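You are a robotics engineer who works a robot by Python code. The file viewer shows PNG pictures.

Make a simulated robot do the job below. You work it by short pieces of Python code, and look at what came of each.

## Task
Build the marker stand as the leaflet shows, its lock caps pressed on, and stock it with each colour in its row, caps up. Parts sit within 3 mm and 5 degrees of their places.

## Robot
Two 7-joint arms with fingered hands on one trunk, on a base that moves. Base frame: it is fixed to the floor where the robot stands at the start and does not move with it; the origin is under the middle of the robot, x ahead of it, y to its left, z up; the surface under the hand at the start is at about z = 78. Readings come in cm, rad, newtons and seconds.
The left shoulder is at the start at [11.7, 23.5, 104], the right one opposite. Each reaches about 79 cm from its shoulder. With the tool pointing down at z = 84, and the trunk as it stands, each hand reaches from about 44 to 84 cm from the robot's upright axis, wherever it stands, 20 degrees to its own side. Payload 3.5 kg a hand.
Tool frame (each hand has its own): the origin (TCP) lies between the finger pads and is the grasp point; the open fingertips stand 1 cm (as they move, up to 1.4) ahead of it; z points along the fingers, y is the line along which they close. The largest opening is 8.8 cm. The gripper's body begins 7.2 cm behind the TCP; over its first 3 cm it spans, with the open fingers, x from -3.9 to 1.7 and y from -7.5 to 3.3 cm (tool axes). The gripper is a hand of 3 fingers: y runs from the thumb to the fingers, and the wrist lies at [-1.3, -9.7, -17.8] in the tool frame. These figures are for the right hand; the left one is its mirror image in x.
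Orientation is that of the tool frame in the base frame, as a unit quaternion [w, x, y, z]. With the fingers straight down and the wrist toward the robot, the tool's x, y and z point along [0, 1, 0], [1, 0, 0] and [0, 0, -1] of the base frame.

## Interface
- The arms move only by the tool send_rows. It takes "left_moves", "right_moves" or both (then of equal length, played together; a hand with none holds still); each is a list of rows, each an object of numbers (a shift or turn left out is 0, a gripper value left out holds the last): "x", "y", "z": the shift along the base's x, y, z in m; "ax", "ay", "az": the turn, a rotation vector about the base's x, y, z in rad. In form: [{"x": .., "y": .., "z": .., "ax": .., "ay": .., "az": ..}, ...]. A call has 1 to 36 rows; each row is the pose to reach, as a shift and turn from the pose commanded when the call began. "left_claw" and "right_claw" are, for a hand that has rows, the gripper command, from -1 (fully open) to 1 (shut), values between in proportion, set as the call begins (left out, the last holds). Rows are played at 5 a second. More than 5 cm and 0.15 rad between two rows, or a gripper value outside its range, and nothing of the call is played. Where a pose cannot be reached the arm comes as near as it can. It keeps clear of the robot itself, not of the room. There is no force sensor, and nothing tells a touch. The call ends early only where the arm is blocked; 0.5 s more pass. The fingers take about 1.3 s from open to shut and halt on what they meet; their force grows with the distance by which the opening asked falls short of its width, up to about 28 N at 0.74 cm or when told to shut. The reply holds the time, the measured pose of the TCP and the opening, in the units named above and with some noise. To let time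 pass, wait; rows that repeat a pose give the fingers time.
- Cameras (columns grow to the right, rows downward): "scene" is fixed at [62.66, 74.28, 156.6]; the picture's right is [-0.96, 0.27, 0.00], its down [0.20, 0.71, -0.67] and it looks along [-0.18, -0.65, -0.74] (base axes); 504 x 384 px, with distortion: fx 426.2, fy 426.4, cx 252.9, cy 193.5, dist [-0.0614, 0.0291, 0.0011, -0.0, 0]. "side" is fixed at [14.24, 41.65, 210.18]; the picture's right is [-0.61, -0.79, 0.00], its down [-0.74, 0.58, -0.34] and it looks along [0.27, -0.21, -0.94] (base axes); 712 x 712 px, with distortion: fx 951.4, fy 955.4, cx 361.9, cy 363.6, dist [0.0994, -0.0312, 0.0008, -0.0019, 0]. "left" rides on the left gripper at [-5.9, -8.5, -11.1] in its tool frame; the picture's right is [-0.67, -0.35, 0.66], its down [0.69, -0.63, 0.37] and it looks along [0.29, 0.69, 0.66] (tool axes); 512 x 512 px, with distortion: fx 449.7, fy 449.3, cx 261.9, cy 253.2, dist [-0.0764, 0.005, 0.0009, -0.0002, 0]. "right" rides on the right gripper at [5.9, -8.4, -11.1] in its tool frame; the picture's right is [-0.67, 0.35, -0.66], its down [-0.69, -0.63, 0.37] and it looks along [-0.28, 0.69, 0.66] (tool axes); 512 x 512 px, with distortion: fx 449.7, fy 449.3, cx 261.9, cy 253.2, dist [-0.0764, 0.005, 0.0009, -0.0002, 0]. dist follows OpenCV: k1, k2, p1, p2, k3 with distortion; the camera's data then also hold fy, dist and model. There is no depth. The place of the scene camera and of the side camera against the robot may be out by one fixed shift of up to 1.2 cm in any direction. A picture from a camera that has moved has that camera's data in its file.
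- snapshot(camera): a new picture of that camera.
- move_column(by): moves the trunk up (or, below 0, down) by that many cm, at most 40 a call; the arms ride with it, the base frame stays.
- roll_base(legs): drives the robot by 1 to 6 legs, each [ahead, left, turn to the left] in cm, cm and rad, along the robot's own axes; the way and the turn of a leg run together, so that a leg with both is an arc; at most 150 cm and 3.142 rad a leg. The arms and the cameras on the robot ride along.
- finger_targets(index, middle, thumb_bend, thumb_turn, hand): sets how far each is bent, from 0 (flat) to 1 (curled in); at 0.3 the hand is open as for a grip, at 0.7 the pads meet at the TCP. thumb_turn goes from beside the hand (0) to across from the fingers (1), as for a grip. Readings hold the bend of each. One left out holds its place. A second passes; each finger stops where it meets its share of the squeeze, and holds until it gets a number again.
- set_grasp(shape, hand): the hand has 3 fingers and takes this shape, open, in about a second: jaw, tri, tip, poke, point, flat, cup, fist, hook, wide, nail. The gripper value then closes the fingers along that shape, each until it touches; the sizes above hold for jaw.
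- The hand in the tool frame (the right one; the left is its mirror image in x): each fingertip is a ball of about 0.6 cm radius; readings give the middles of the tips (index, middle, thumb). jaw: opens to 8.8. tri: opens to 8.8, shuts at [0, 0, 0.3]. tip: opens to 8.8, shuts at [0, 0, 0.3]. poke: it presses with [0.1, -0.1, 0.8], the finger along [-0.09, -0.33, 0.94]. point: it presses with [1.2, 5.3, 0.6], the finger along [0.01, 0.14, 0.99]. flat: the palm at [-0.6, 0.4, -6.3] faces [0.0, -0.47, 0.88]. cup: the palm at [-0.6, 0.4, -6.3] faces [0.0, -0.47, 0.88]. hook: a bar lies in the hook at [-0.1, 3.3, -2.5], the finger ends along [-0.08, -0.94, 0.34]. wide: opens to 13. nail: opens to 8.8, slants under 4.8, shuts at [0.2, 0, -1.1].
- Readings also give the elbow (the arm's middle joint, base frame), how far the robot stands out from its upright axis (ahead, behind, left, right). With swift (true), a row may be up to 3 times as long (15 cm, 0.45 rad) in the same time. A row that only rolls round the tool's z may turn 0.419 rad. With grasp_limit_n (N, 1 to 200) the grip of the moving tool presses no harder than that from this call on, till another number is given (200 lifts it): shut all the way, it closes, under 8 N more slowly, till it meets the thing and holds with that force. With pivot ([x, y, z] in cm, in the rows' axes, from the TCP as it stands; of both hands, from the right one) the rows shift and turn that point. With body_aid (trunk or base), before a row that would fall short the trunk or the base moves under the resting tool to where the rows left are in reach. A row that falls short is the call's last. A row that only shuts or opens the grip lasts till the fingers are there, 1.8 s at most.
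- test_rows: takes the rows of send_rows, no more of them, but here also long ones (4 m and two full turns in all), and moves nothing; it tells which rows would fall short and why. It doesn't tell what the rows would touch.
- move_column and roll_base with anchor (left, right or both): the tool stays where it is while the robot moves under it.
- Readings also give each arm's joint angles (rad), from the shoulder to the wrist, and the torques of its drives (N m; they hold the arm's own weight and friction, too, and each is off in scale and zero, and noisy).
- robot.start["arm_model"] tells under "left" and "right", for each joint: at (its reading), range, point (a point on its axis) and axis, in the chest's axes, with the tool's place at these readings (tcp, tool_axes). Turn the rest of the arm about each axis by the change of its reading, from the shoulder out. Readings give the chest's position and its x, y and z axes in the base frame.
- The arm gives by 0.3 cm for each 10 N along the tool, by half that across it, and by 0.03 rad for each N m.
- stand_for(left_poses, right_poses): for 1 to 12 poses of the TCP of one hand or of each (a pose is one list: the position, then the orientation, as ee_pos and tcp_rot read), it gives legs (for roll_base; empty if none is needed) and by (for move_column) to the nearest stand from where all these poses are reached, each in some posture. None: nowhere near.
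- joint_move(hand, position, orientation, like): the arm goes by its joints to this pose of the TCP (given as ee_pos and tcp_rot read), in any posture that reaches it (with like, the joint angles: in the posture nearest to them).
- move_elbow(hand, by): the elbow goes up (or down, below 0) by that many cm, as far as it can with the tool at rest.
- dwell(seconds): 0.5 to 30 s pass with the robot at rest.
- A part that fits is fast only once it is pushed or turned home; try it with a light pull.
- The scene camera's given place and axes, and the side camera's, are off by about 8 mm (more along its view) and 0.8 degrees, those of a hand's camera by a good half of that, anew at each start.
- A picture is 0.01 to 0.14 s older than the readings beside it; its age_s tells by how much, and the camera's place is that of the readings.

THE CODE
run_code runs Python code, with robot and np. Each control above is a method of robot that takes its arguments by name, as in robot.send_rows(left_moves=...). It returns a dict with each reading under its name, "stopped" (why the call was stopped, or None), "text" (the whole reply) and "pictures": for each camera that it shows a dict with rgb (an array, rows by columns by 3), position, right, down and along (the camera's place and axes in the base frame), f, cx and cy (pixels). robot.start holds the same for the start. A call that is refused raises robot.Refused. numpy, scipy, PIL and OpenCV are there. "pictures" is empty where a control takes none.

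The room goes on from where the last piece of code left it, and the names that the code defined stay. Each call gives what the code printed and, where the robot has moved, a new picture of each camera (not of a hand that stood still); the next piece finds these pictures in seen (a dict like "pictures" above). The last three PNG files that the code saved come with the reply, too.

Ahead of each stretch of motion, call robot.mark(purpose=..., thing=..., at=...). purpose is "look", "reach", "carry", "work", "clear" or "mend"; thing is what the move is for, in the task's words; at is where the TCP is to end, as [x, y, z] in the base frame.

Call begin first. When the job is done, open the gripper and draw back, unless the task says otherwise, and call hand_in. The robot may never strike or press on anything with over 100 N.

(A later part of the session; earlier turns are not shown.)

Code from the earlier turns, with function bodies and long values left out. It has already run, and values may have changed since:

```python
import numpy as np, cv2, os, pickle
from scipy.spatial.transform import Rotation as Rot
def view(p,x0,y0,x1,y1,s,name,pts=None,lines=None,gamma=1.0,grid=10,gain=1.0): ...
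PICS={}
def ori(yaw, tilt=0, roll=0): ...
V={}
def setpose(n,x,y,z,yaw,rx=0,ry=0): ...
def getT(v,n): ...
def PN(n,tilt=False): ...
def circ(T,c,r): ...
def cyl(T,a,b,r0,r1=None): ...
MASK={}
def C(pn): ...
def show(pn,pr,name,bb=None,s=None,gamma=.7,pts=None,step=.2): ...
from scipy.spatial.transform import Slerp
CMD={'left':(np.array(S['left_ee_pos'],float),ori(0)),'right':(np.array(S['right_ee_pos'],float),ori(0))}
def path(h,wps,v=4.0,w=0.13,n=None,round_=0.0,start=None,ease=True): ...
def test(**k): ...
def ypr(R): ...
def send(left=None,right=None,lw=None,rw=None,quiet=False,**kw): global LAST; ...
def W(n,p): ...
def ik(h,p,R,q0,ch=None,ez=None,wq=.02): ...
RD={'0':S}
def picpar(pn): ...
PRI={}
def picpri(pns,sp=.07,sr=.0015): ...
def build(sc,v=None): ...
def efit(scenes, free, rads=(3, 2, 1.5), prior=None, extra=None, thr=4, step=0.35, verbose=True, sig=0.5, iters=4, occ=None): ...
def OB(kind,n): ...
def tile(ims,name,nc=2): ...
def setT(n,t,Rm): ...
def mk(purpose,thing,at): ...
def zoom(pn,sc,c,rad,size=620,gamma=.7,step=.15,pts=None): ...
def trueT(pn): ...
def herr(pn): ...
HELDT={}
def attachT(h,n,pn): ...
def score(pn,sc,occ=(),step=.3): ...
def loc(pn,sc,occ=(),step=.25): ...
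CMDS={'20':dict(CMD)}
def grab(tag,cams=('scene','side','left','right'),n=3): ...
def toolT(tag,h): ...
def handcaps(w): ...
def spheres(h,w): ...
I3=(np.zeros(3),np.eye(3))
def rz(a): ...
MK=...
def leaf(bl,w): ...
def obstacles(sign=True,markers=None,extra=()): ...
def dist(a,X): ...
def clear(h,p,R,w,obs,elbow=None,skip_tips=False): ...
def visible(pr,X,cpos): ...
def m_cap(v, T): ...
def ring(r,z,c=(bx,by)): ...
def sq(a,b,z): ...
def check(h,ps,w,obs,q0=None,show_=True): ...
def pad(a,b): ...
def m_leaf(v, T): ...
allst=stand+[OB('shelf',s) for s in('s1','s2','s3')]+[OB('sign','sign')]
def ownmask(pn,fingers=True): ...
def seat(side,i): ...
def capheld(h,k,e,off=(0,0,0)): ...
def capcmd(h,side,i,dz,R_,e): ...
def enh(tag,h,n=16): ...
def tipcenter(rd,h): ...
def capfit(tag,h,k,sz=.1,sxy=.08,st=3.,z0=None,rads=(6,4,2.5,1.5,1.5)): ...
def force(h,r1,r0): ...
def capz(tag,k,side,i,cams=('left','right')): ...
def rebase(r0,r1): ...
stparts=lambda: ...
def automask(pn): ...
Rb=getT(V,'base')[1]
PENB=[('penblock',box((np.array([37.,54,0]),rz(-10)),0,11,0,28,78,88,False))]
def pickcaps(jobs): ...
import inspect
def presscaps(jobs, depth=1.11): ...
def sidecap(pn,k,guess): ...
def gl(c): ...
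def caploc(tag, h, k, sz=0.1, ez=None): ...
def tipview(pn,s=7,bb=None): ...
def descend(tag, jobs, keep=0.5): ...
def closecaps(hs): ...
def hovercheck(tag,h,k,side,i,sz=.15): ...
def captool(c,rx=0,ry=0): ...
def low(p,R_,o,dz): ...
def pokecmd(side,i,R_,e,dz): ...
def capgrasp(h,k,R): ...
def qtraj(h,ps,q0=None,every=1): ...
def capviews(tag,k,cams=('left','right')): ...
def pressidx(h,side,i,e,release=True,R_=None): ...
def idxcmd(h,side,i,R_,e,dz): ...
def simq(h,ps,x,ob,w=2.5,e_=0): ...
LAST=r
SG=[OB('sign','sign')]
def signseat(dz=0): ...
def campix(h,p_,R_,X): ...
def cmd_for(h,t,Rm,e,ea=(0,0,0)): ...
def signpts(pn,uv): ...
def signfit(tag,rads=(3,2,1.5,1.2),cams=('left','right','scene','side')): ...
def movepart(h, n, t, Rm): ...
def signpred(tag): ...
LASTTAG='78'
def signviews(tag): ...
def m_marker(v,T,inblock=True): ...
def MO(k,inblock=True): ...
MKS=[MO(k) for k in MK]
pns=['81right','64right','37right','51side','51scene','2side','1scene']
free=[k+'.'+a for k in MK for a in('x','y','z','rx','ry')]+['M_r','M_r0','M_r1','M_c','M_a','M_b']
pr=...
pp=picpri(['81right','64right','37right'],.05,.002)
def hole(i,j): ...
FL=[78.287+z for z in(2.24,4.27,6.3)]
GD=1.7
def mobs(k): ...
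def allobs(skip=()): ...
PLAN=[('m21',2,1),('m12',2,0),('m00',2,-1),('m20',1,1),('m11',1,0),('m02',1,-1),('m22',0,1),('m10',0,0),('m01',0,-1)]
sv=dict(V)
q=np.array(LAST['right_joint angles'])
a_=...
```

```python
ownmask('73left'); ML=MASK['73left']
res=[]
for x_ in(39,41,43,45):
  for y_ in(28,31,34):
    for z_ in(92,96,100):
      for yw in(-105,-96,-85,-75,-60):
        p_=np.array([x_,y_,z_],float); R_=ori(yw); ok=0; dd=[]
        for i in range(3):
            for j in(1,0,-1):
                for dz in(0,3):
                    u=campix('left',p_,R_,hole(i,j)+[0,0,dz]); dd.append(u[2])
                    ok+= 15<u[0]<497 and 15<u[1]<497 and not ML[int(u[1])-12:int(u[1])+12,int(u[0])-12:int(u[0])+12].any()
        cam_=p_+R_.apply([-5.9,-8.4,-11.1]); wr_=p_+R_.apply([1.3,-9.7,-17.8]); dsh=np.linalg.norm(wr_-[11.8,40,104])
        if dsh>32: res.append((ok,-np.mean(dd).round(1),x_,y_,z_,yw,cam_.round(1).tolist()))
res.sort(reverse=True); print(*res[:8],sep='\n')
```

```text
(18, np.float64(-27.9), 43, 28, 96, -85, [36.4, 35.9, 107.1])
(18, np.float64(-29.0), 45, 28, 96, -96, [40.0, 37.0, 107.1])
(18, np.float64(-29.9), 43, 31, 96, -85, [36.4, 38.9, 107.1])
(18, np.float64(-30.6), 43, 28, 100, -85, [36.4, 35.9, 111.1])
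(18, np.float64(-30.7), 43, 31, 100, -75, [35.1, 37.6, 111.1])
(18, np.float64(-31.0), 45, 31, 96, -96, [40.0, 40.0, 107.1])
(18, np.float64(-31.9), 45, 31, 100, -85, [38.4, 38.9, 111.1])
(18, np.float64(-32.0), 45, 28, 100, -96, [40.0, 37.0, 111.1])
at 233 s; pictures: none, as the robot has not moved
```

```python
pL0,RL0=CMD['left']; wL=np.array([43.3,30.4,96.]); Rw=ori(-85)
psL=[(pL0,RL0)]*2+path('left',[(pL0+[0,0,2.5],RL0,2.),(pL0+[0,1,6],ori(-12),3.),(np.array([45,24,102.5]),ori(-55)),(wL,Rw)],n=15,round_=.7)
ob=allobs(); print([clear('left',p+[.2,-.3,.2],R,2.7,ob) for p,R in psL[2:]]); qtraj('left',psL,every=4)
assert 'every row' in test(left=psL)['text']
mk('clear','sign',wL)
r=send(left=psL,lw=2.7)
def mgrasp(k,R_): return W(k,[0,0,-GD])-R_.apply([-.08,0,0])
RP=ori(38); eR=np.array([.2,0,.08]); g=mgrasp('m21',RP)-eR
psR=path('right',[(g+[0,0,5],RP,2.),(g+[0,0,3.4],RP,1.2)],n=8); check('right',psR,2.4,ob)
mk('reach','blue marker',g)
r=send(right=psR,rw=2.4); grab('82')
stS=allst+SG
loc('82left',stS); herr('82left'); ownmask('82right'); loc('82right',stS+MKS); eR=herr('82right')
tile([show('82'+c,build(stS+MKS),None,bb=[0,0,512,512],s=1.5,gamma=.6) for c in('left','right')],'a.png')
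```

```text
[(0.87, 'sign', 6), (0.93, 'sign', 6), (2.23, 'sign', 6), (3.09, 'sign', 0), (2.97, 'sign', 0), (2.83, 'sign', 0), (2.76, 'sign', 0), (2.73, 'sign', 0), (2.7, 'sign', 3), (2.49, 'sign', 0), (2.4, 'sign', 0), (2.52, 'sign', 3), (3.12, 'sign', 4), (3.99, 'sign', 4), (4.66, 'sign', 4)]
0 [46.  11.8 96.7] 0.00 [ 2.61  0.82 -1.82  2.22  1.84 -1.48  2.41] [ 38.7  39.5 126.9]
4 [ 46.   12.7 101.6] 0.00 [ 2.64  0.94 -1.75  2.16  2.02 -1.48  2.17] [ 37.6  43.3 127.5]
8 [ 45.5  19.1 102.6] 0.00 [ 2.47  1.34 -1.59  2.32  1.99 -1.31  1.5 ] [ 36.6  54.4 122.4]
12 [ 44.6  25.5 100.9] 0.00 [ 2.26  1.66 -1.5   2.36  2.22 -1.11  0.62] [ 32.2  61.9 117.2]
16 [43.3 30.4 96. ] 0.00 [ 2.08  1.82 -1.55  2.36  2.49 -1.07 -0.17] [ 29.   64.8 114.6]
every row is in reach
left fingertips at the last pose, as now bent (base frame): [[43.0, 29.7, 95.9], [44.5, 29.9, 95.9], [43.4, 30.9, 96.0]]
left t=238.3 [43.5  30.29 96.2 ] err [ 0.2  -0.11  0.2 ] [ 0.23  0.01 -0.07] w 2.74 tips [[-0.44, 1.89, 0.34], [0.92, 1.91, 0.34], [-0.03, -2.02, 0.24]] 
   q [2.019, 1.813, -1.456, 2.365, 2.492, -1.084, -0.134] tq [5.96, -0.75, 3.94, -2.44, 0.17, 0.32, 0.08] elb [29.17, 65.01, 114.46]
right rows 8 min clearance (1.26, 'm21', 0, 7) ik err 0.00 margin 0.25 q [ 1.449  1.514 -0.916  2.154  1.967 -1.177  0.531] elbow [ 19.073 -35.609 108.183]
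right t=240.4 [47.27 -9.25 92.99] err [0.206 0.077 0.085] [-0.2  -0.16  0.05] w 2.23 tips [[0.53, 1.85, 0.39], [-0.89, 1.8, 0.34], [-0.03, -1.78, 0.29]] 
   q [1.459, 1.52, -0.92, 2.159, 1.969, -1.175, 0.531] tq [8.45, 4.33, 5.57, -1.5, -0.01, 0.31, 0.05] elb [18.85, -35.59, 108.45]
82left true [43.552 29.935 96.344] true-cmd [ 0.252 -0.465  0.344] [ 0.379  0.191 -0.131]
82right true [47.322 -9.232 92.892] true-cmd [ 0.258  0.095 -0.013] [-0.075 -0.347  0.14 ]
at 240 s; pictures: scene, right, left, side, a.png
```

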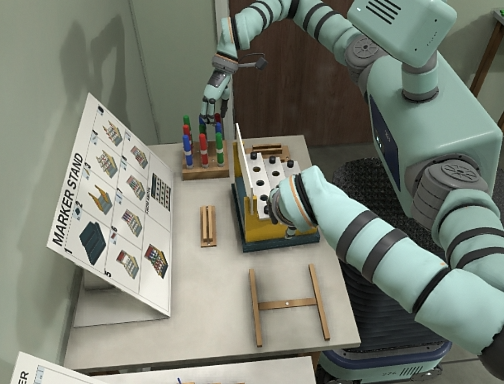

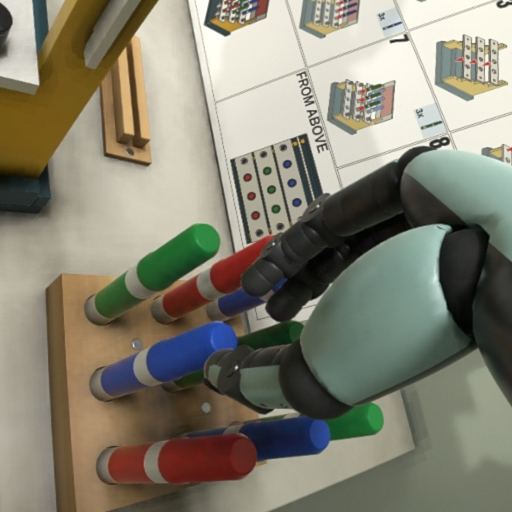

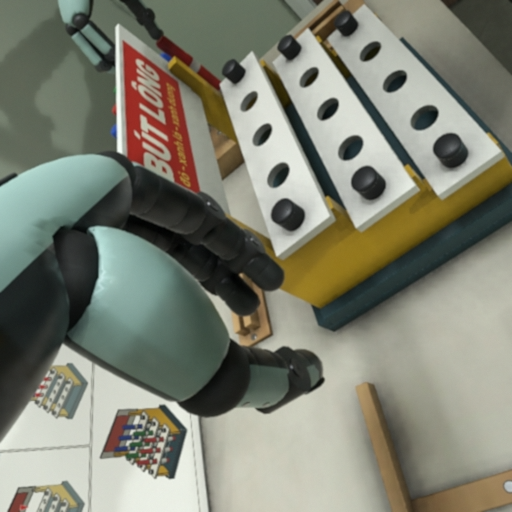

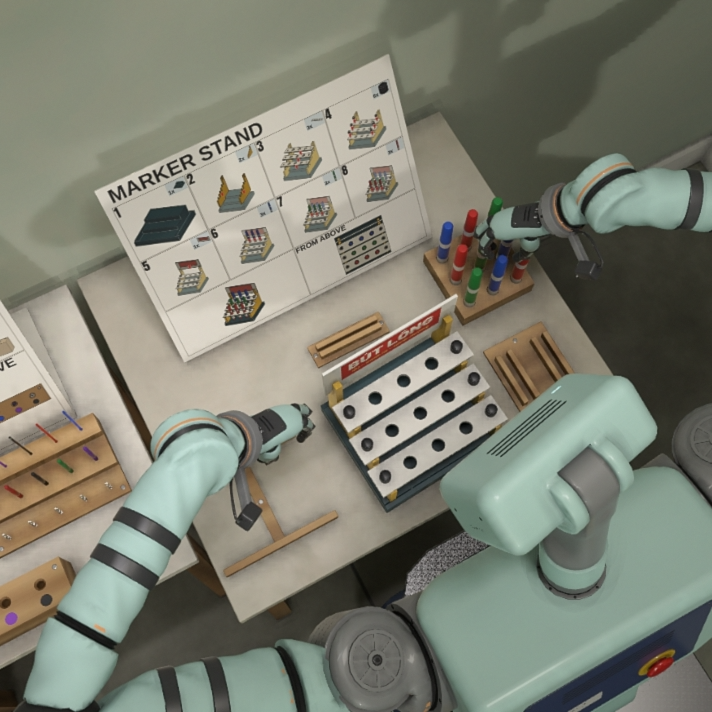

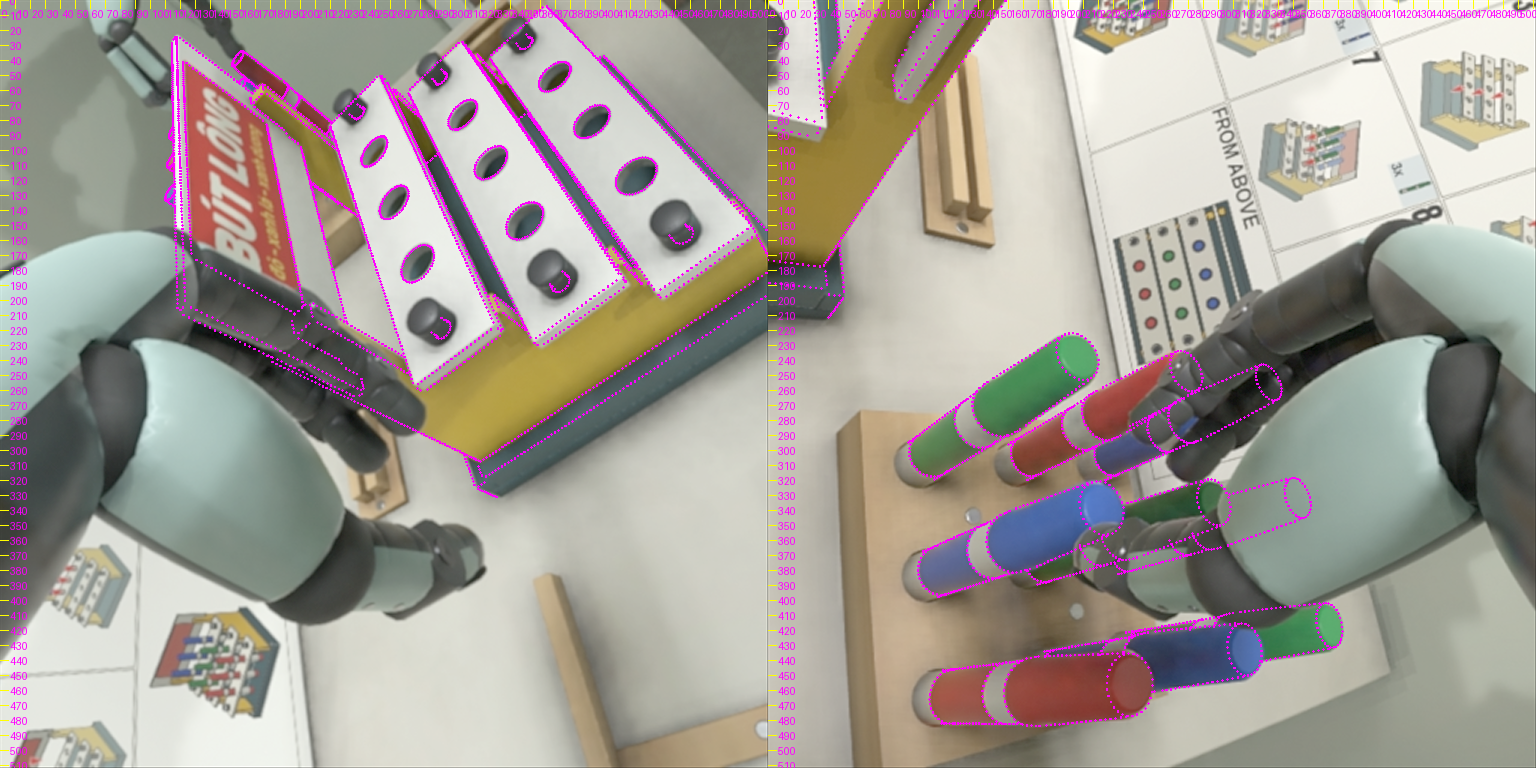

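```python
def mgrasp(k,R_): return W(k,[0,0,-GD])-R_.apply([0,0,0])
TAG=[83]
def ntag(): TAG[0]+=1; return str(TAG[0]-1)
def mscene(skip=()): return [MO(k) for k in MK if k not in skip]
def gripcheck(k):
    tag=ntag(); grab(tag,('right',)); loc(tag+'right',stS+mscene()); e=herr(tag+'right'); t,Rt=trueT(tag+'right')
    c=Rt.T@(W(k,[0,0,-GD])-t); print('marker in tool',c); return tag,e,c
k='m21'; g=mgrasp(k,RP)-eR
r=send(right=path('right',[(g+[0,0,1.5],RP,1.2),(g,RP,1.)],n=4),quiet=True); print(force('right',r,RD['82']))
tag,eR,c=gripcheck(k); ims=[show(tag+'right',build(mscene()),None,bb=[100,220,340,460],s=3,gamma=.6)]
if abs(c[0])<.16 and abs(c[1])<.3:
    r=send(right=[CMD['right']],rw=0,grasp_limit_n=8); print(tipcenter(r,'right'))
    t2=ntag(); grab(t2,('right',)); loc(t2+'right',stS+mscene([k])); ims+=[show(t2+'right',build(mscene()),None,bb=[100,220,340,460],s=3,gamma=.6)]
tile(ims,'a.png')
```

```text
[ 2.3  1.2 -2.5]
83right true [47.387 -9.394 89.617] true-cmd [0.331 0.091 0.02 ] [-0.032 -0.31   0.199]
marker in tool [ 0.049 -0.055  0.032]
right t=243.0 [47.35 -9.36 89.71] err [0.294 0.125 0.112] [-0.2  -0.16  0.05] w 0.79 tips [[0.46, 0.92, 0.43], [-0.97, 0.89, 0.29], [-0.02, -1.25, 0.24]] 
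   q [1.424, 1.518, -0.997, 2.175, 1.862, -1.072, 0.506] tq [8.76, 5.27, 5.74, -0.83, 0.05, 0.23, 0.1] elb [18.77, -35.5, 107.99]
[-0.235 -0.064  1.205]
at 243 s; pictures: scene, right, side, a.png
```

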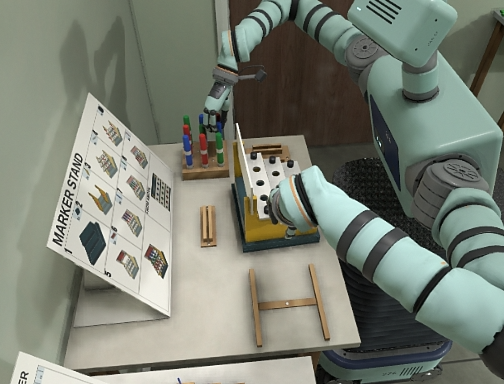

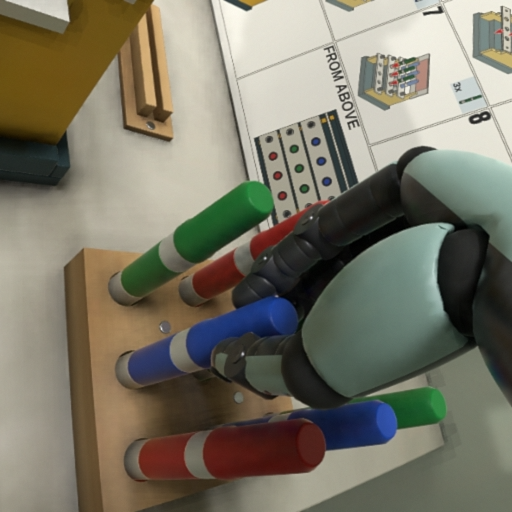

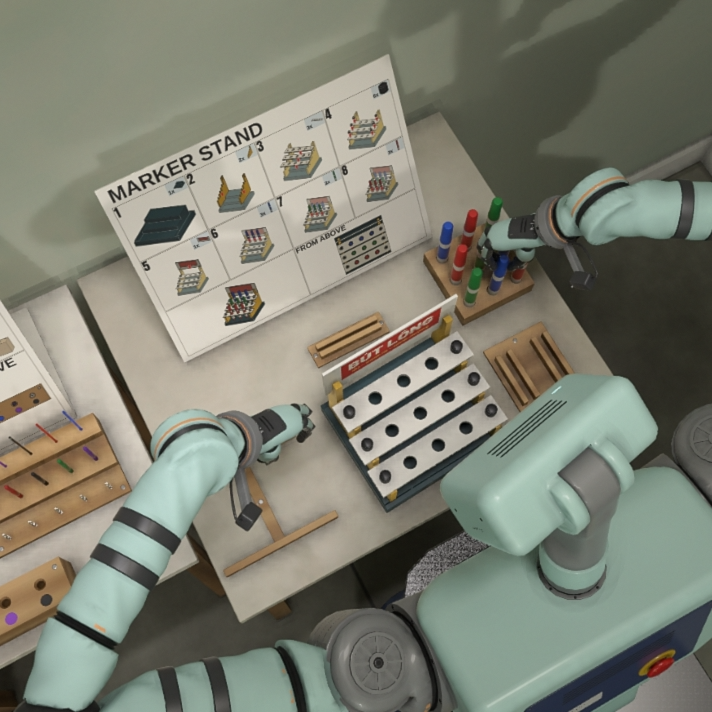

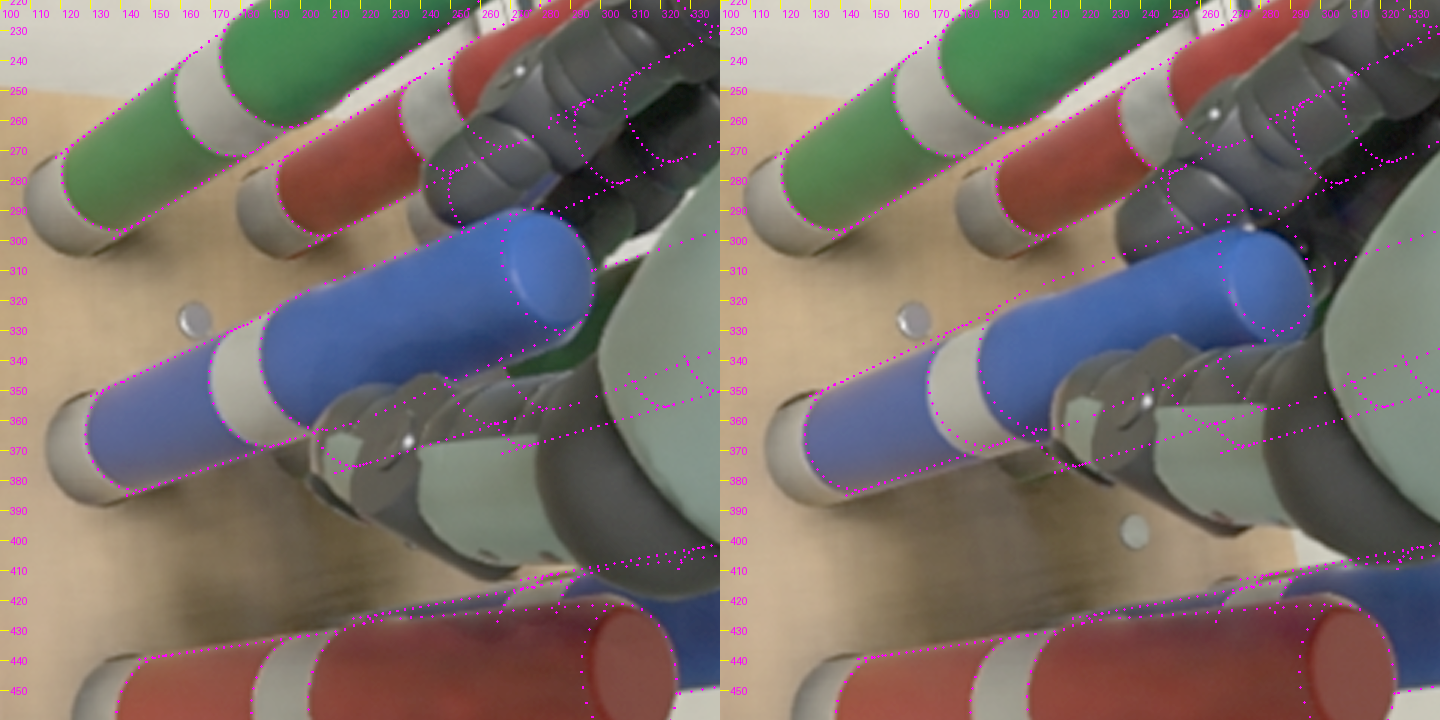

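```python
def mhold(k,c=(-.2,-.08,-GD+.03)): HELDT['right']=(np.array(c),CMD['right'][1].inv())
def mcarry(k,i,j,yaw,e,dz=1.1,via=None):
    p0,Rq=CMD['right']; a,b=HELDT['right']; Rp=ori(yaw); top=hole(i,j)+[0,0,V['M_L']+dz]; hv=top-Rp.apply(a)-e
    zc=max(p0[2]+14.0,hv[2]+1.3); mid=hole(i,-1)+Rb@[-.7,-5.5,0]; Rm=ori(.4*38+.6*yaw)
    wl=[(p0+[0,0,3],Rq,1.5),(np.r_[p0[:2],p0[2]+13.8],Rq,4.),(np.r_[mid[:2],zc],Rm,4.),(hv+Rb@[-.2,-1.5,1.5],Rp,4.),(hv,Rp,1.5)] if via is None else via(p0,Rq,hv,Rp)
    return path('right',wl,round_=.45)
def mcheck(ps,k,e,w=.9):
    ob=allobs([k]); a,b=HELDT['right']; cl=(9,); prev=CMD['right']
    for n_,(p_,R_) in enumerate(ps):
        for s in(.33,.67,1):
            top=prev[0]+(p_-prev[0])*s+e+R_.apply(a); X=top-np.outer(np.linspace(.8,V['M_L']-.5,16),[0,0,1])
            for nm,o in ob:
                if nm=='block' and np.linalg.norm((top-MK[k])[:2])<.6: continue
                cl=min(cl,(round(float((dist(o,X)-.82).min()),2),nm,n_))
        prev=(p_,R_)
    x,el,mm,c2=simq('right',ps,np.array(LAST['right_joint angles']),ob,w=w,e_=e); print('rows',len(ps),'marker',cl,'hand',c2,'margin %.2f'%mm,x.round(2),el.round(1)); return min(cl[0],c2[0]),mm
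V['M_L']=12.7; mhold('m21'); eP=np.array([.22,.03,.08]); psR=mcarry('m21',2,1,80,eP); c,mm=mcheck(psR,'m21',eP)
assert c>.2 and mm>.05 and 'every row' in test(right=psR)['text']
mk('carry','blue marker',psR[-1][0]); r=send(right=psR)
tag=ntag(); grab(tag); k='m21'
loc(tag+'right',stS); eR=herr(tag+'right'); t,Rt=trueT(tag+'right'); a,b=HELDT['right']; setpose(k,*(t+Rt@a),0); loc(tag+'left',stS)
tile([show(tag+c,build(stS+[MO(k,False)]),None,bb=[0,0,512,512],s=1.6,gamma=.6) for c in('left','right')],'a.png')
```

```text
rows 14 marker (0.78, 's3', 13) hand (0.66, 'm11', 3) margin 0.34 [ 1.93  0.8  -1.    1.92  2.25 -1.39  0.44] [ 35.8 -20.2 111.5]
every row is in reach
right fingertips at the last pose, as now bent (base frame): [[42.5, 17.4, 101.4], [43.9, 17.1, 101.5], [42.6, 15.1, 101.5]]
right t=247.1 [ 42.71  16.34 101.91] err [ 0.132 -0.096  0.19 ] [-0.1   0.12 -0.1 ] w 0.41 tips [[0.46, 0.92, 0.43], [-0.98, 0.89, 0.35], [0.02, -1.21, 0.31]] 
   q [1.929, 0.796, -0.976, 1.925, 2.251, -1.415, 0.459] tq [12.11, 3.4, 5.74, -1.99, 0.06, 0.26, 0.1] elb [35.94, -20.14, 111.31]
85right true [ 42.857  16.4   101.891] true-cmd [ 0.279 -0.036  0.171] [-0.188  0.572 -0.454]
at 247 s; pictures: scene, right, side, a.png
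```

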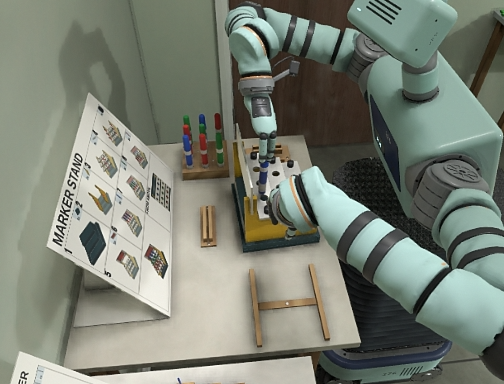

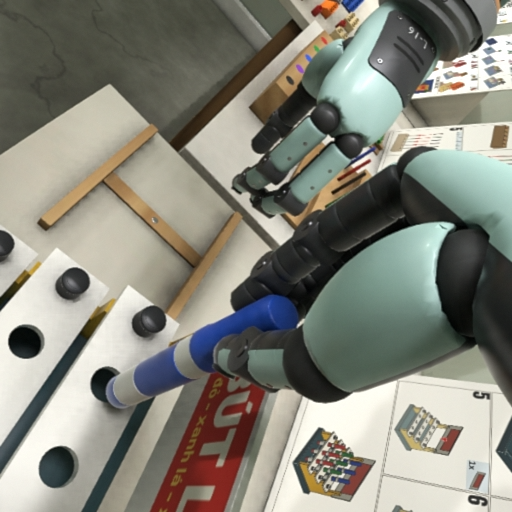

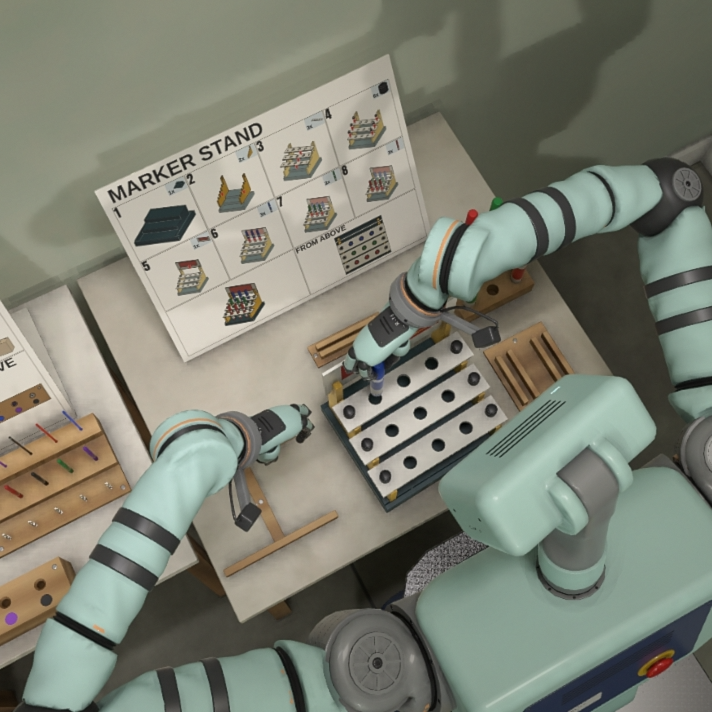

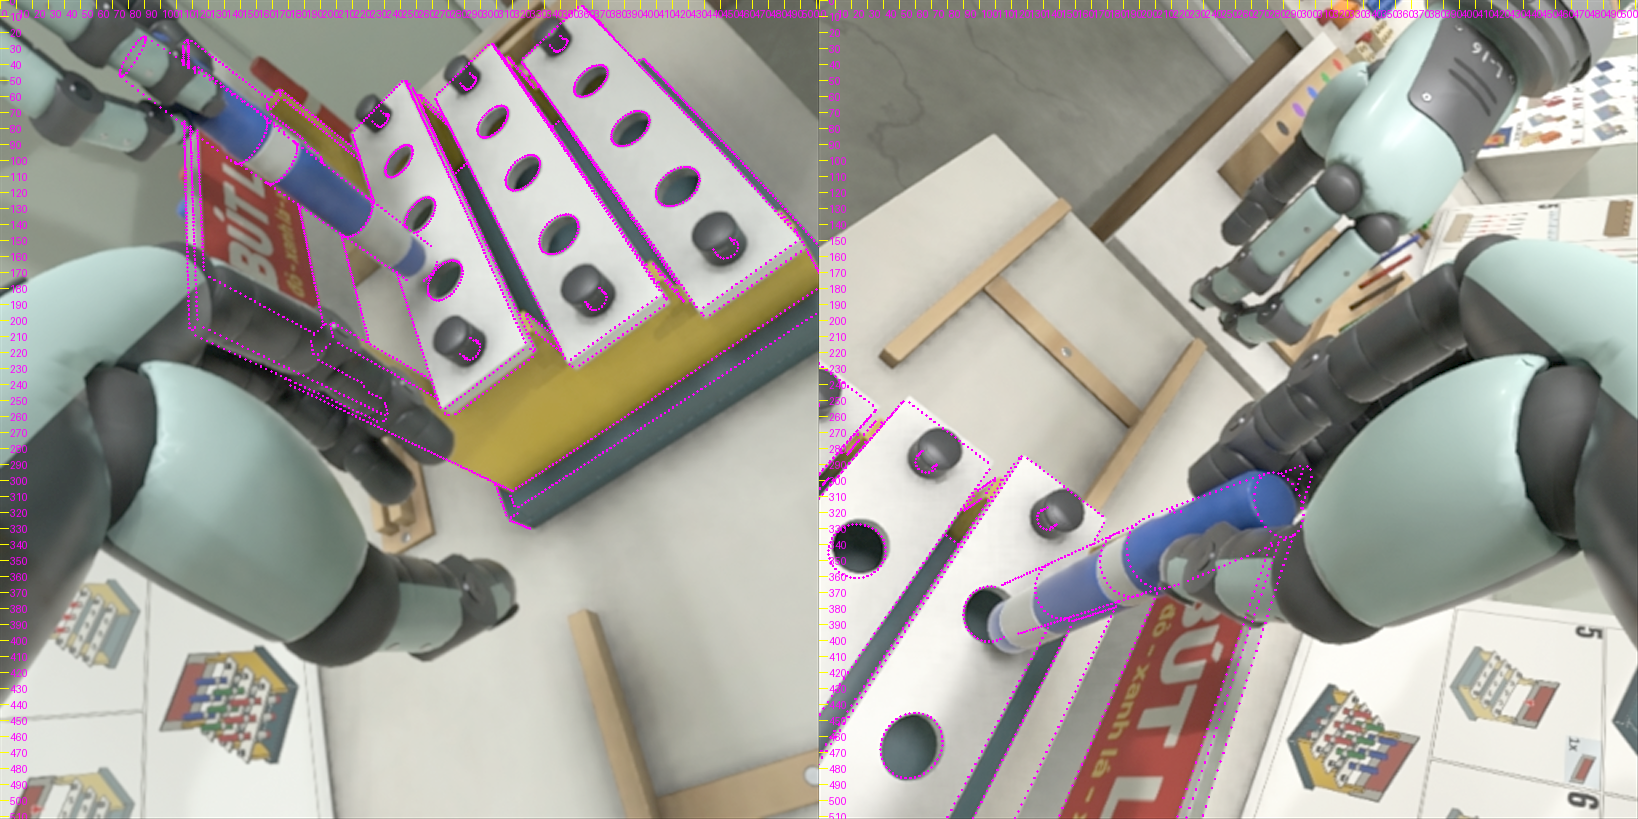

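```python
a1=np.mean([robot.snapshot(camera='left')['pictures']['left']['rgb'].astype(np.float32) for i in range(8)],0).astype(np.uint8)
tile([view(a1,200,110,300,210,8,None,gamma=.9),view(C(tag+'right'),80,340,180,440,8,None,gamma=.9)],'a.png')
```

```text
at 247 s; pictures: a.png
```

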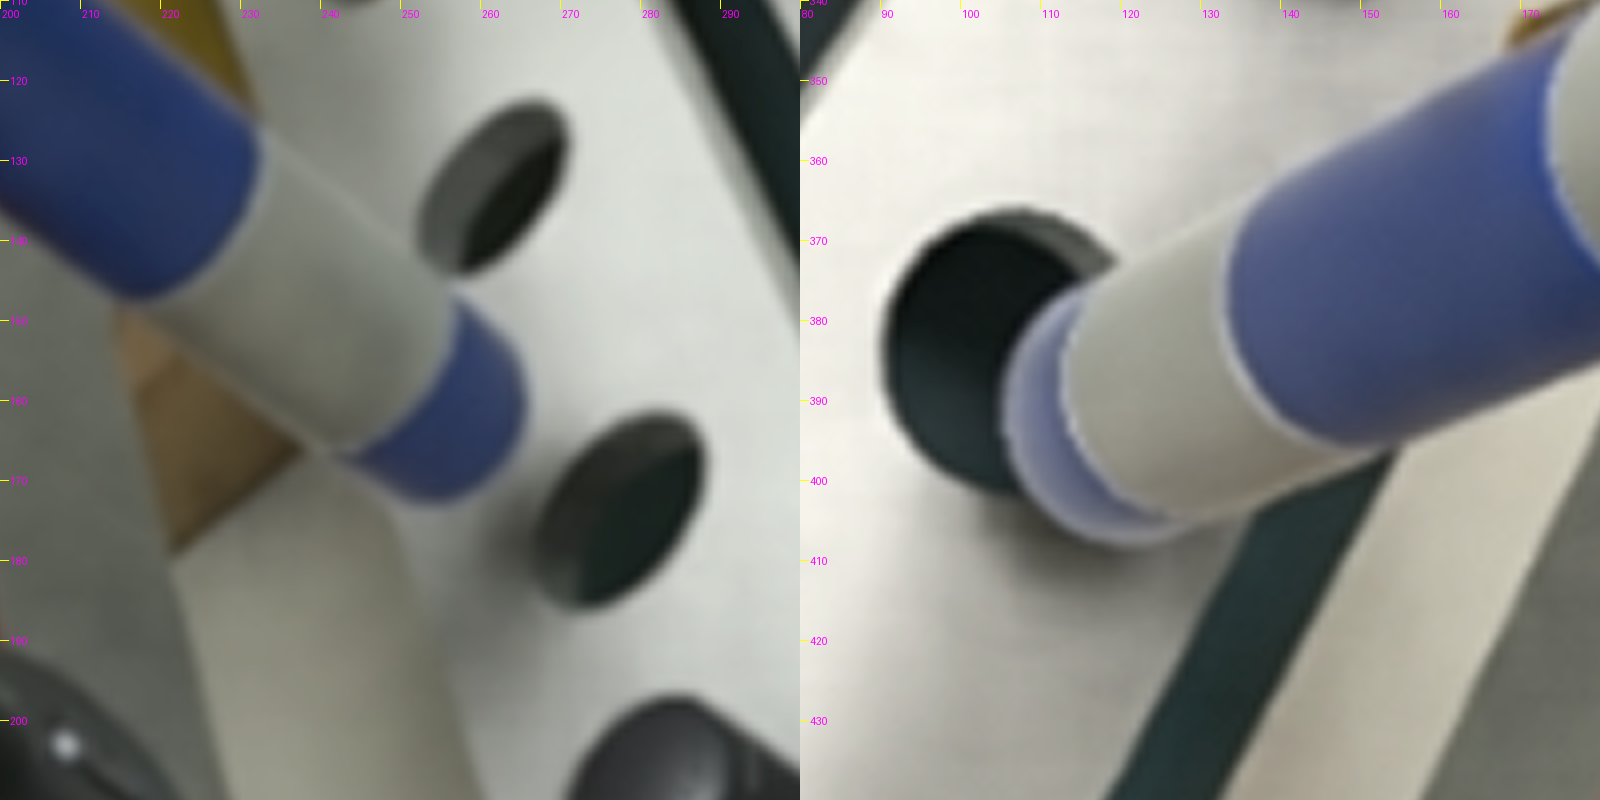

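```python
V.update(M_d=11.4,M_L=12.4,M_re=.66)
def m_marker(v,T,inblock=True):
    g=lambda k:v['M_'+k]; lo=g('e') if inblock else g('d')
    o=[cyl(T,[0,0,-g('c')+.5],[0,0,-.12],g('r0'),g('r1')),cyl(T,[0,0,-g('c')],[0,0,-g('c')+.5],g('r0')),cyl(T,[0,0,-lo],[0,0,-g('c')],g('r')),
       circ(T,[0,0,-.1],g('r1')-.01),circ(T,[0,0,-g('c')],g('r0')-.01),circ(T,[0,0,-g('a')],g('r')),circ(T,[0,0,-g('b')],g('r'))]
    if not inblock: o+=[circ(T,[0,0,-lo],g('r')),cyl(T,[0,0,-g('L')+.05],[0,0,-lo],g('re'),g('r')-.02),circ(T,[0,0,-g('L')+.04],g('re'))]
    return o
PLACED=[]
CAPS=[OB('cap',c) for c in('cap1','cap2','cap3','cap4','cap5','cap6')]
def markerfit(tag,k,more=(),multi=True,verbose=True):
    ob=MO(k,False); st=stS+CAPS+[MO(m,False) for m in PLACED]; pns=[tag+'right',tag+'left']; a,b=HELDT['right']
    p_,R_=CMDS[tag]['right']; setT(k,p_+[.2,0,.12]+R_.apply(a),(R_*b).as_matrix()); V[k+'.yaw']=0
    Rc=(R_*b).as_matrix(); V[k+'.rx'],V[k+'.ry']=np.degrees(-Rc[1,2]),np.degrees(Rc[0,2])
    pp=[]
    for pn in pns: pp+=loc(pn,st,[ob])
    t,Rt=trueT(tag+'right'); gp=t+Rt@(a+b.apply([0,0,-2.])); r0=np.array([V[k+'.rx'],V[k+'.ry']]); fr=[k+'.'+s for s in('x','y','z','rx','ry')]; best=None
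    pr={**PRI,k+'.x':.3,k+'.y':.3,k+'.z':.25,k+'.rx':4.,k+'.ry':4.}
    for d in ([(x,y) for x in(-3,0,3) for y in(-3,0,3)] if multi else [(0,0)]):
        setpose(k,0,0,0,0,*(r0+d)); setpose(k,*(gp+getT(V,k)[1]@[0,0,2.]),0,*(r0+d))
        efit({pn:[ob] for pn in pns},fr,rads=(7,4,2),step=.3,prior=pr,occ={pn:st for pn in pns},verbose=False,iters=2,sig=.8)
        s=sum(score(pn,[ob],st) for pn in pns)
        if best is None or s>best[0]: best=(s,[V[x] for x in fr])
    V.update(zip(fr,best[1]))
    efit({pn:st+[ob] for pn in pns},fr+pp+list(more),rads=(3,2,1.5),step=.2,prior={**pr,**{m:.2 for m in more}},iters=3,verbose=verbose)
    attachT('right',k,tag+'right'); return herr(tag+'right'),best[0]
def mviews(tag,k,i,j):
    sc=stS+CAPS+[MO(m,False) for m in PLACED+[k]]
    return [zoom(tag+c,sc,W(k,[0,0,-8]),7,size=700,step=.1) for c in('left','right')]
def mreport(k,i,j): o=W(k,[0,0,-V['M_L']])-hole(i,j); print(k,'end - hole',o.round(3),'tilt %.2f %.2f'%(V[k+'.rx'],V[k+'.ry']),'top in tool',HELDT['right'][0].round(2)); return o
import time; t0=time.time()
eR,s=markerfit(tag,k,more=['M_d','M_L','M_re','M_a','M_b','M_c']); o=mreport(k,2,1); print(s,time.time()-t0)
tile(mviews(tag,k,2,1)+[zoom(tag+c,stS+[MO(k,False)],W(k,[0,0,-12]),2.5,size=700,step=.06) for c in('left','right')],'a.png')
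```

```text
m21.x 42.816±0.010; m21.y 16.398±0.020; m21.z 103.459±0.084; m21.rx -2.920±0.092; m21.ry -2.346±0.055; M_d 11.341±0.085; M_L 12.409±0.086; M_re 0.736±0.009; M_a 5.487±0.084; M_b 9.051±0.085; M_c 4.250±0.085
pic.85right [ 0.293 -0.185  0.063] [-10.498 -10.993   2.037] sd [0.015 0.034 0.017]
pic.85left [-0.217 -0.321  0.073] [-2.861  6.376  5.364] sd [0.01  0.011 0.007]
{'85right': (1007, 0.42), '85left': (2321, 0.32)}
85right true [ 42.841  16.51  101.866] true-cmd [0.263 0.074 0.146] [-0.806  0.53  -0.407]
m21 end - hole [ 0.342 -0.587  1.407] tilt -2.92 -2.35 top in tool [ 0.02 -0.14 -1.59]
131.66105320372804 13.984887838363647
at 247 s; pictures: a.png
```

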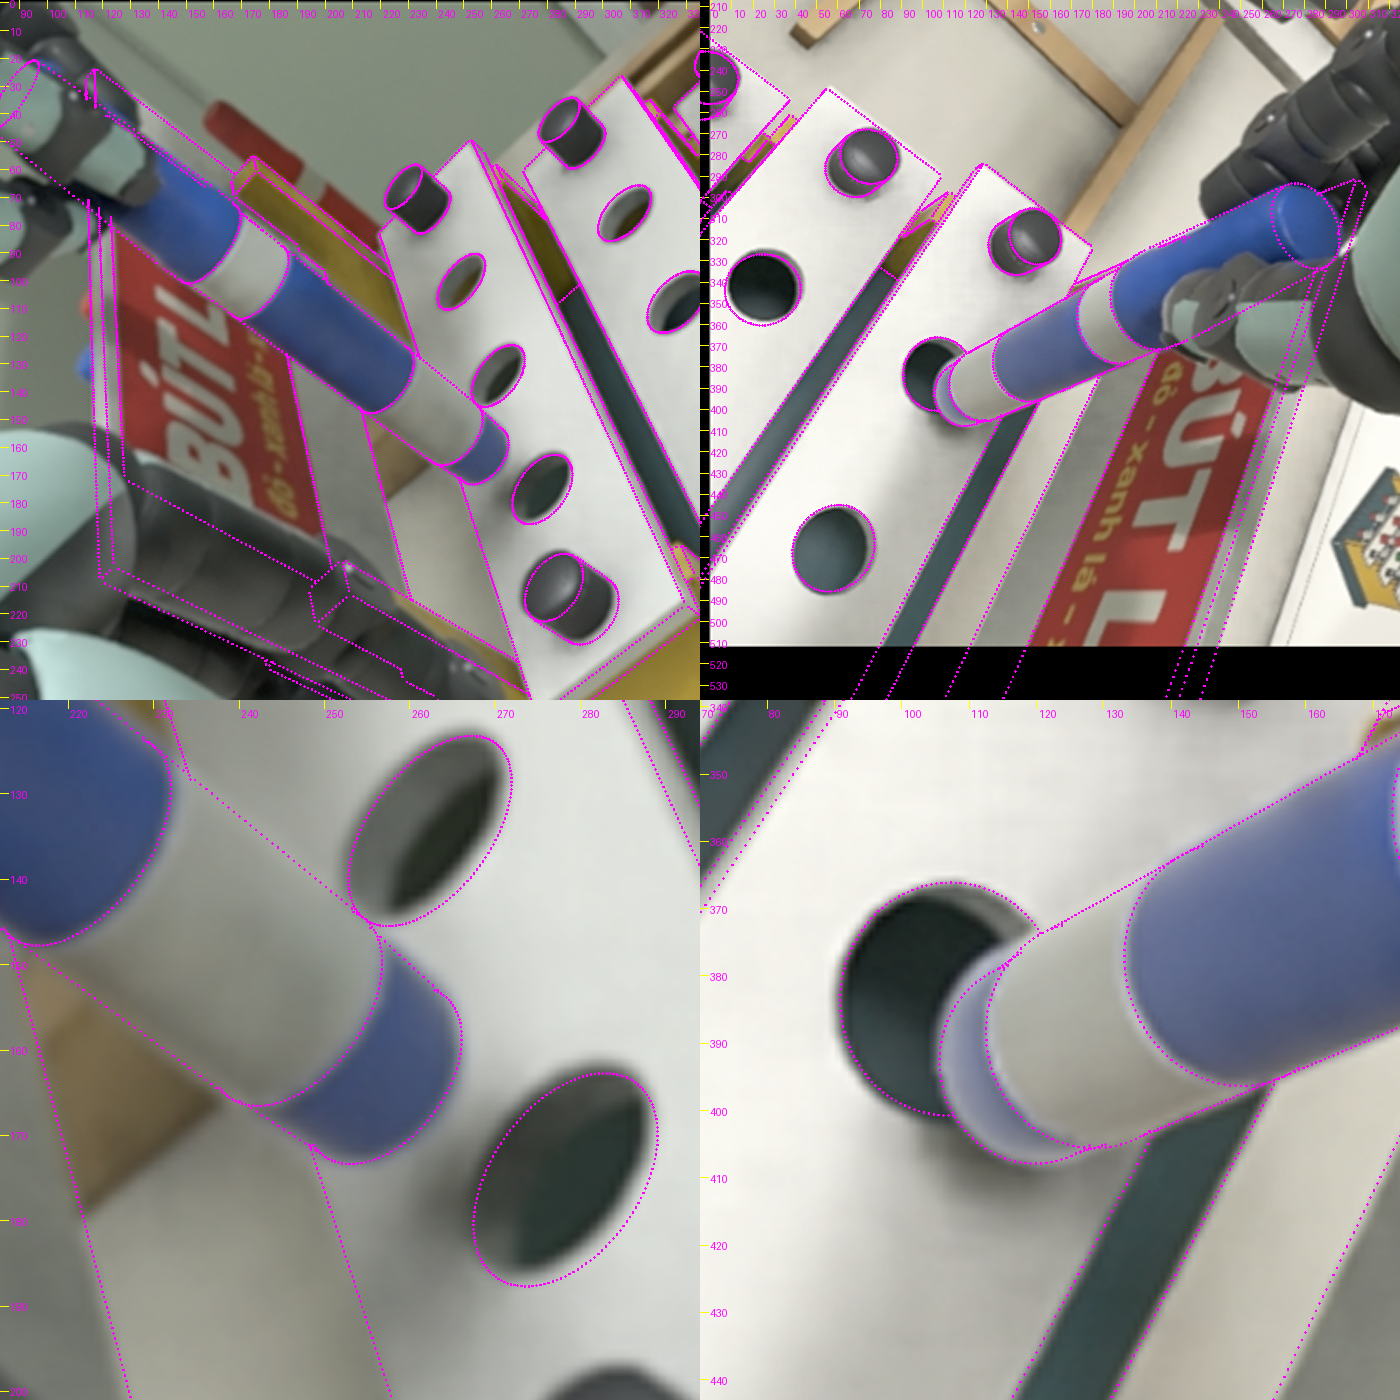

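```python
pns=['82left','85left','85right','85side','82side','73left','75right','65left']; pp=[]
for pn in pns:
    automask(pn)
    if PICS[pn][0] in('left','right'): pp+=picpri([pn],.15,.003)
names=['base','p1','p2','s1','s2','s3','sign']; caps6=['cap1','cap2','cap3','cap4','cap5','cap6']
fr=sum([[n+'.'+a for a in('x','y','z','yaw')] for n in names],[])+['sign.ry']+[c+'.'+a for c in caps6 for a in('x','y','z')]
old=dict(V); pr={**PRI,**{f:(.1 if f[-1] in 'xyz' and f[-2]=='.' else .5) for f in fr}}
scn={pn:(stS if pn[:2] in('82','85') else allst)+(CAPS if pn[:2] not in('65',) else [])+([MO('m21',False)] if pn[:2]=='85' else []) for pn in pns}
efit(scn,fr+pp+['m21.'+s for s in('x','y','z','rx','ry')],rads=(3,2,1.5),step=.25,prior=pr,iters=3,verbose=False)
print({f:round(float(V[f]-old[f]),3) for f in fr})
for pn in pns:
    if PICS[pn][0] in('left','right'): print(pn,np.round([V[x] for x in picpar(pn)],4))
attachT('right',k,tag+'right'); herr(tag+'right'); o=mreport(k,2,1)
tile(mviews(tag,k,2,1)+[zoom(tag+c,stS+[MO(k,False)],W(k,[0,0,-12]),2.5,size=700,step=.06) for c in('left','right')],'a.png')
```

```text
{'base.x': -0.011, 'base.y': -0.017, 'base.z': -0.049, 'base.yaw': 0.092, 'p1.x': -0.018, 'p1.y': 0.004, 'p1.z': -0.035, 'p1.yaw': -0.115, 'p2.x': 0.005, 'p2.y': 0.039, 'p2.z': -0.015, 'p2.yaw': 0.215, 's1.x': 0.011, 's1.y': 0.024, 's1.z': -0.026, 's1.yaw': 0.01, 's2.x': -0.015, 's2.y': 0.099, 's2.z': -0.015, 's2.yaw': 0.199, 's3.x': -0.004, 's3.y': -0.064, 's3.z': -0.02, 's3.yaw': 0.575, 'sign.x': -0.149, 'sign.y': 0.014, 'sign.z': -0.023, 'sign.yaw': 0.141, 'sign.ry': -0.885, 'cap1.x': -0.005, 'cap1.y': 0.012, 'cap1.z': 0.053, 'cap2.x': -0.036, 'cap2.y': -0.035, 'cap2.z': 0.032, 'cap3.x': -0.016, 'cap3.y': 0.01, 'cap3.z': 0.057, 'cap4.x': -0.048, 'cap4.y': 0.033,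 'cap4.z': 0.015, 'cap5.x': -0.003, 'cap5.y': 0.052, 'cap5.z': 0.057, 'cap6.x': -0.004, 'cap6.y': 0.036, 'cap6.z': 0.056}
82left [-0.156 -0.166  0.067  0.002 -0.    -0.   ]
85left [ 0.074 -0.182  0.174  0.001 -0.     0.002]
85right [-0.     0.026  0.016 -0.002 -0.003 -0.001]
73left [-0.114 -0.032  0.113 -0.001 -0.004 -0.001]
75right [-0.026 -0.038 -0.111  0.     0.001  0.001]
65left [-0.107 -0.078  0.112  0.001  0.001 -0.002]
85right true [ 42.757  16.4   101.745] true-cmd [ 0.178 -0.036  0.025] [-0.239  0.201 -0.133]
m21 end - hole [ 0.392 -0.524  1.268] tilt -2.55 -2.63 top in tool [-0.01 -0.09 -1.56]
at 247 s; pictures: a.png
```

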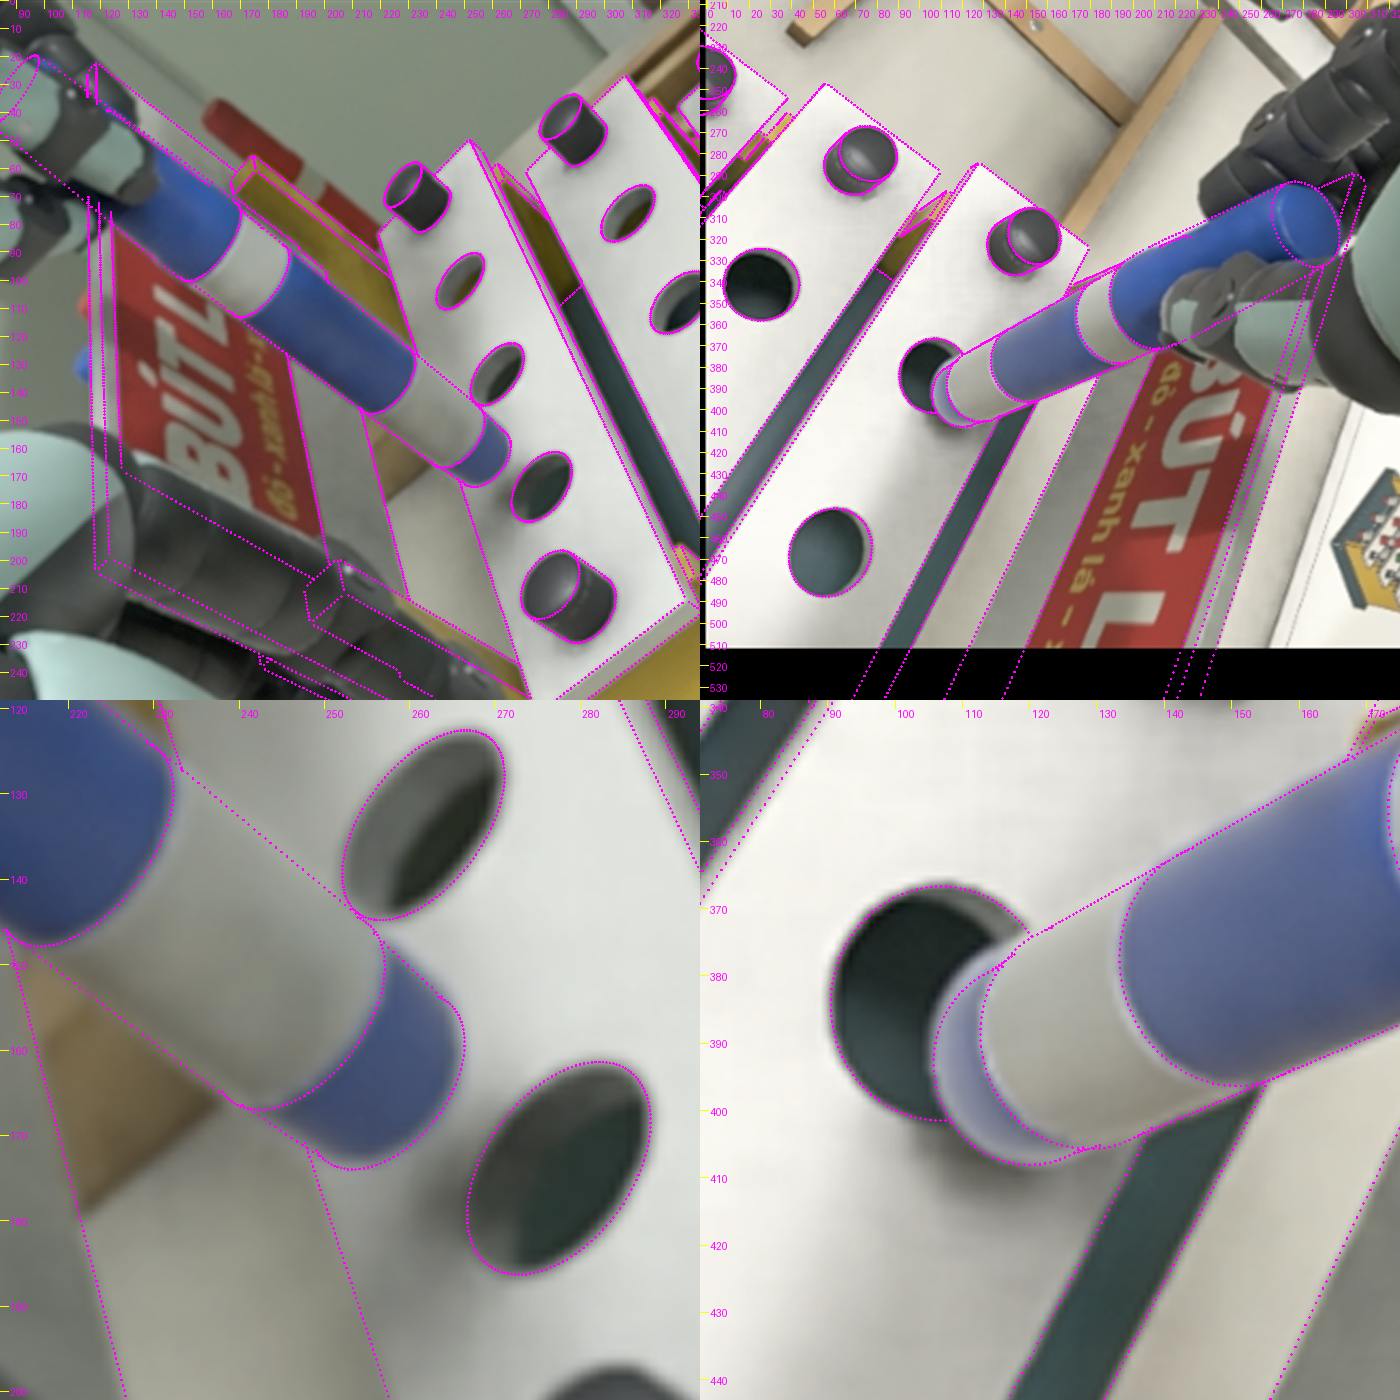

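```python
def malign(tag,k,i,j,dz):
    global LASTTAG
    LASTTAG=tag; return movepart('right',k,hole(i,j)+[0,0,V['M_L']+dz],np.eye(3))
g,Rg=malign(tag,k,2,1,.35); p0_=CMD['right'][0]
r=send(right=[(np.r_[(g[:2]+p0_[:2])/2,p0_[2]-.15],Slerp([0,1],Rot.concatenate([CMD['right'][1],Rg]))(.5)),(np.r_[g[:2],g[2]+.35],Rg),(g,Rg)])
tag=ntag(); grab(tag,('left','right'),n=2); eR,s=markerfit(tag,k,multi=False,verbose=False); o=mreport(k,2,1)
tile([zoom(tag+c,stS+[MO(k,False)],W(k,[0,0,-11]),3.5,size=600,step=.06) for c in('left','right')],'a.png')
```

```text
right t=248.2 [ 42.97  16.37 100.76] err [ 0.286 -0.108 -0.074] [-0.04 -0.2  -0.27] w 0.46 tips [[0.57, 0.88, 0.35], [-0.98, 0.89, 0.35], [-0.07, -1.18, 0.3]] 
   q [1.874, 0.799, -0.963, 1.927, 2.248, -1.381, 0.431] tq [11.79, 2.87, 5.8, -1.83, 0.07, 0.31, 0.06] elb [35.91, -20.61, 109.83]
86right true [ 42.836  16.371 100.871] true-cmd [ 0.152 -0.107  0.037] [-0.387 -0.209 -0.246]
m21 end - hole [-0.327  0.17   0.387] tilt 1.32 1.53 top in tool [-0.06 -0.13 -1.58]
at 248 s; pictures: scene, right, side, a.png
```

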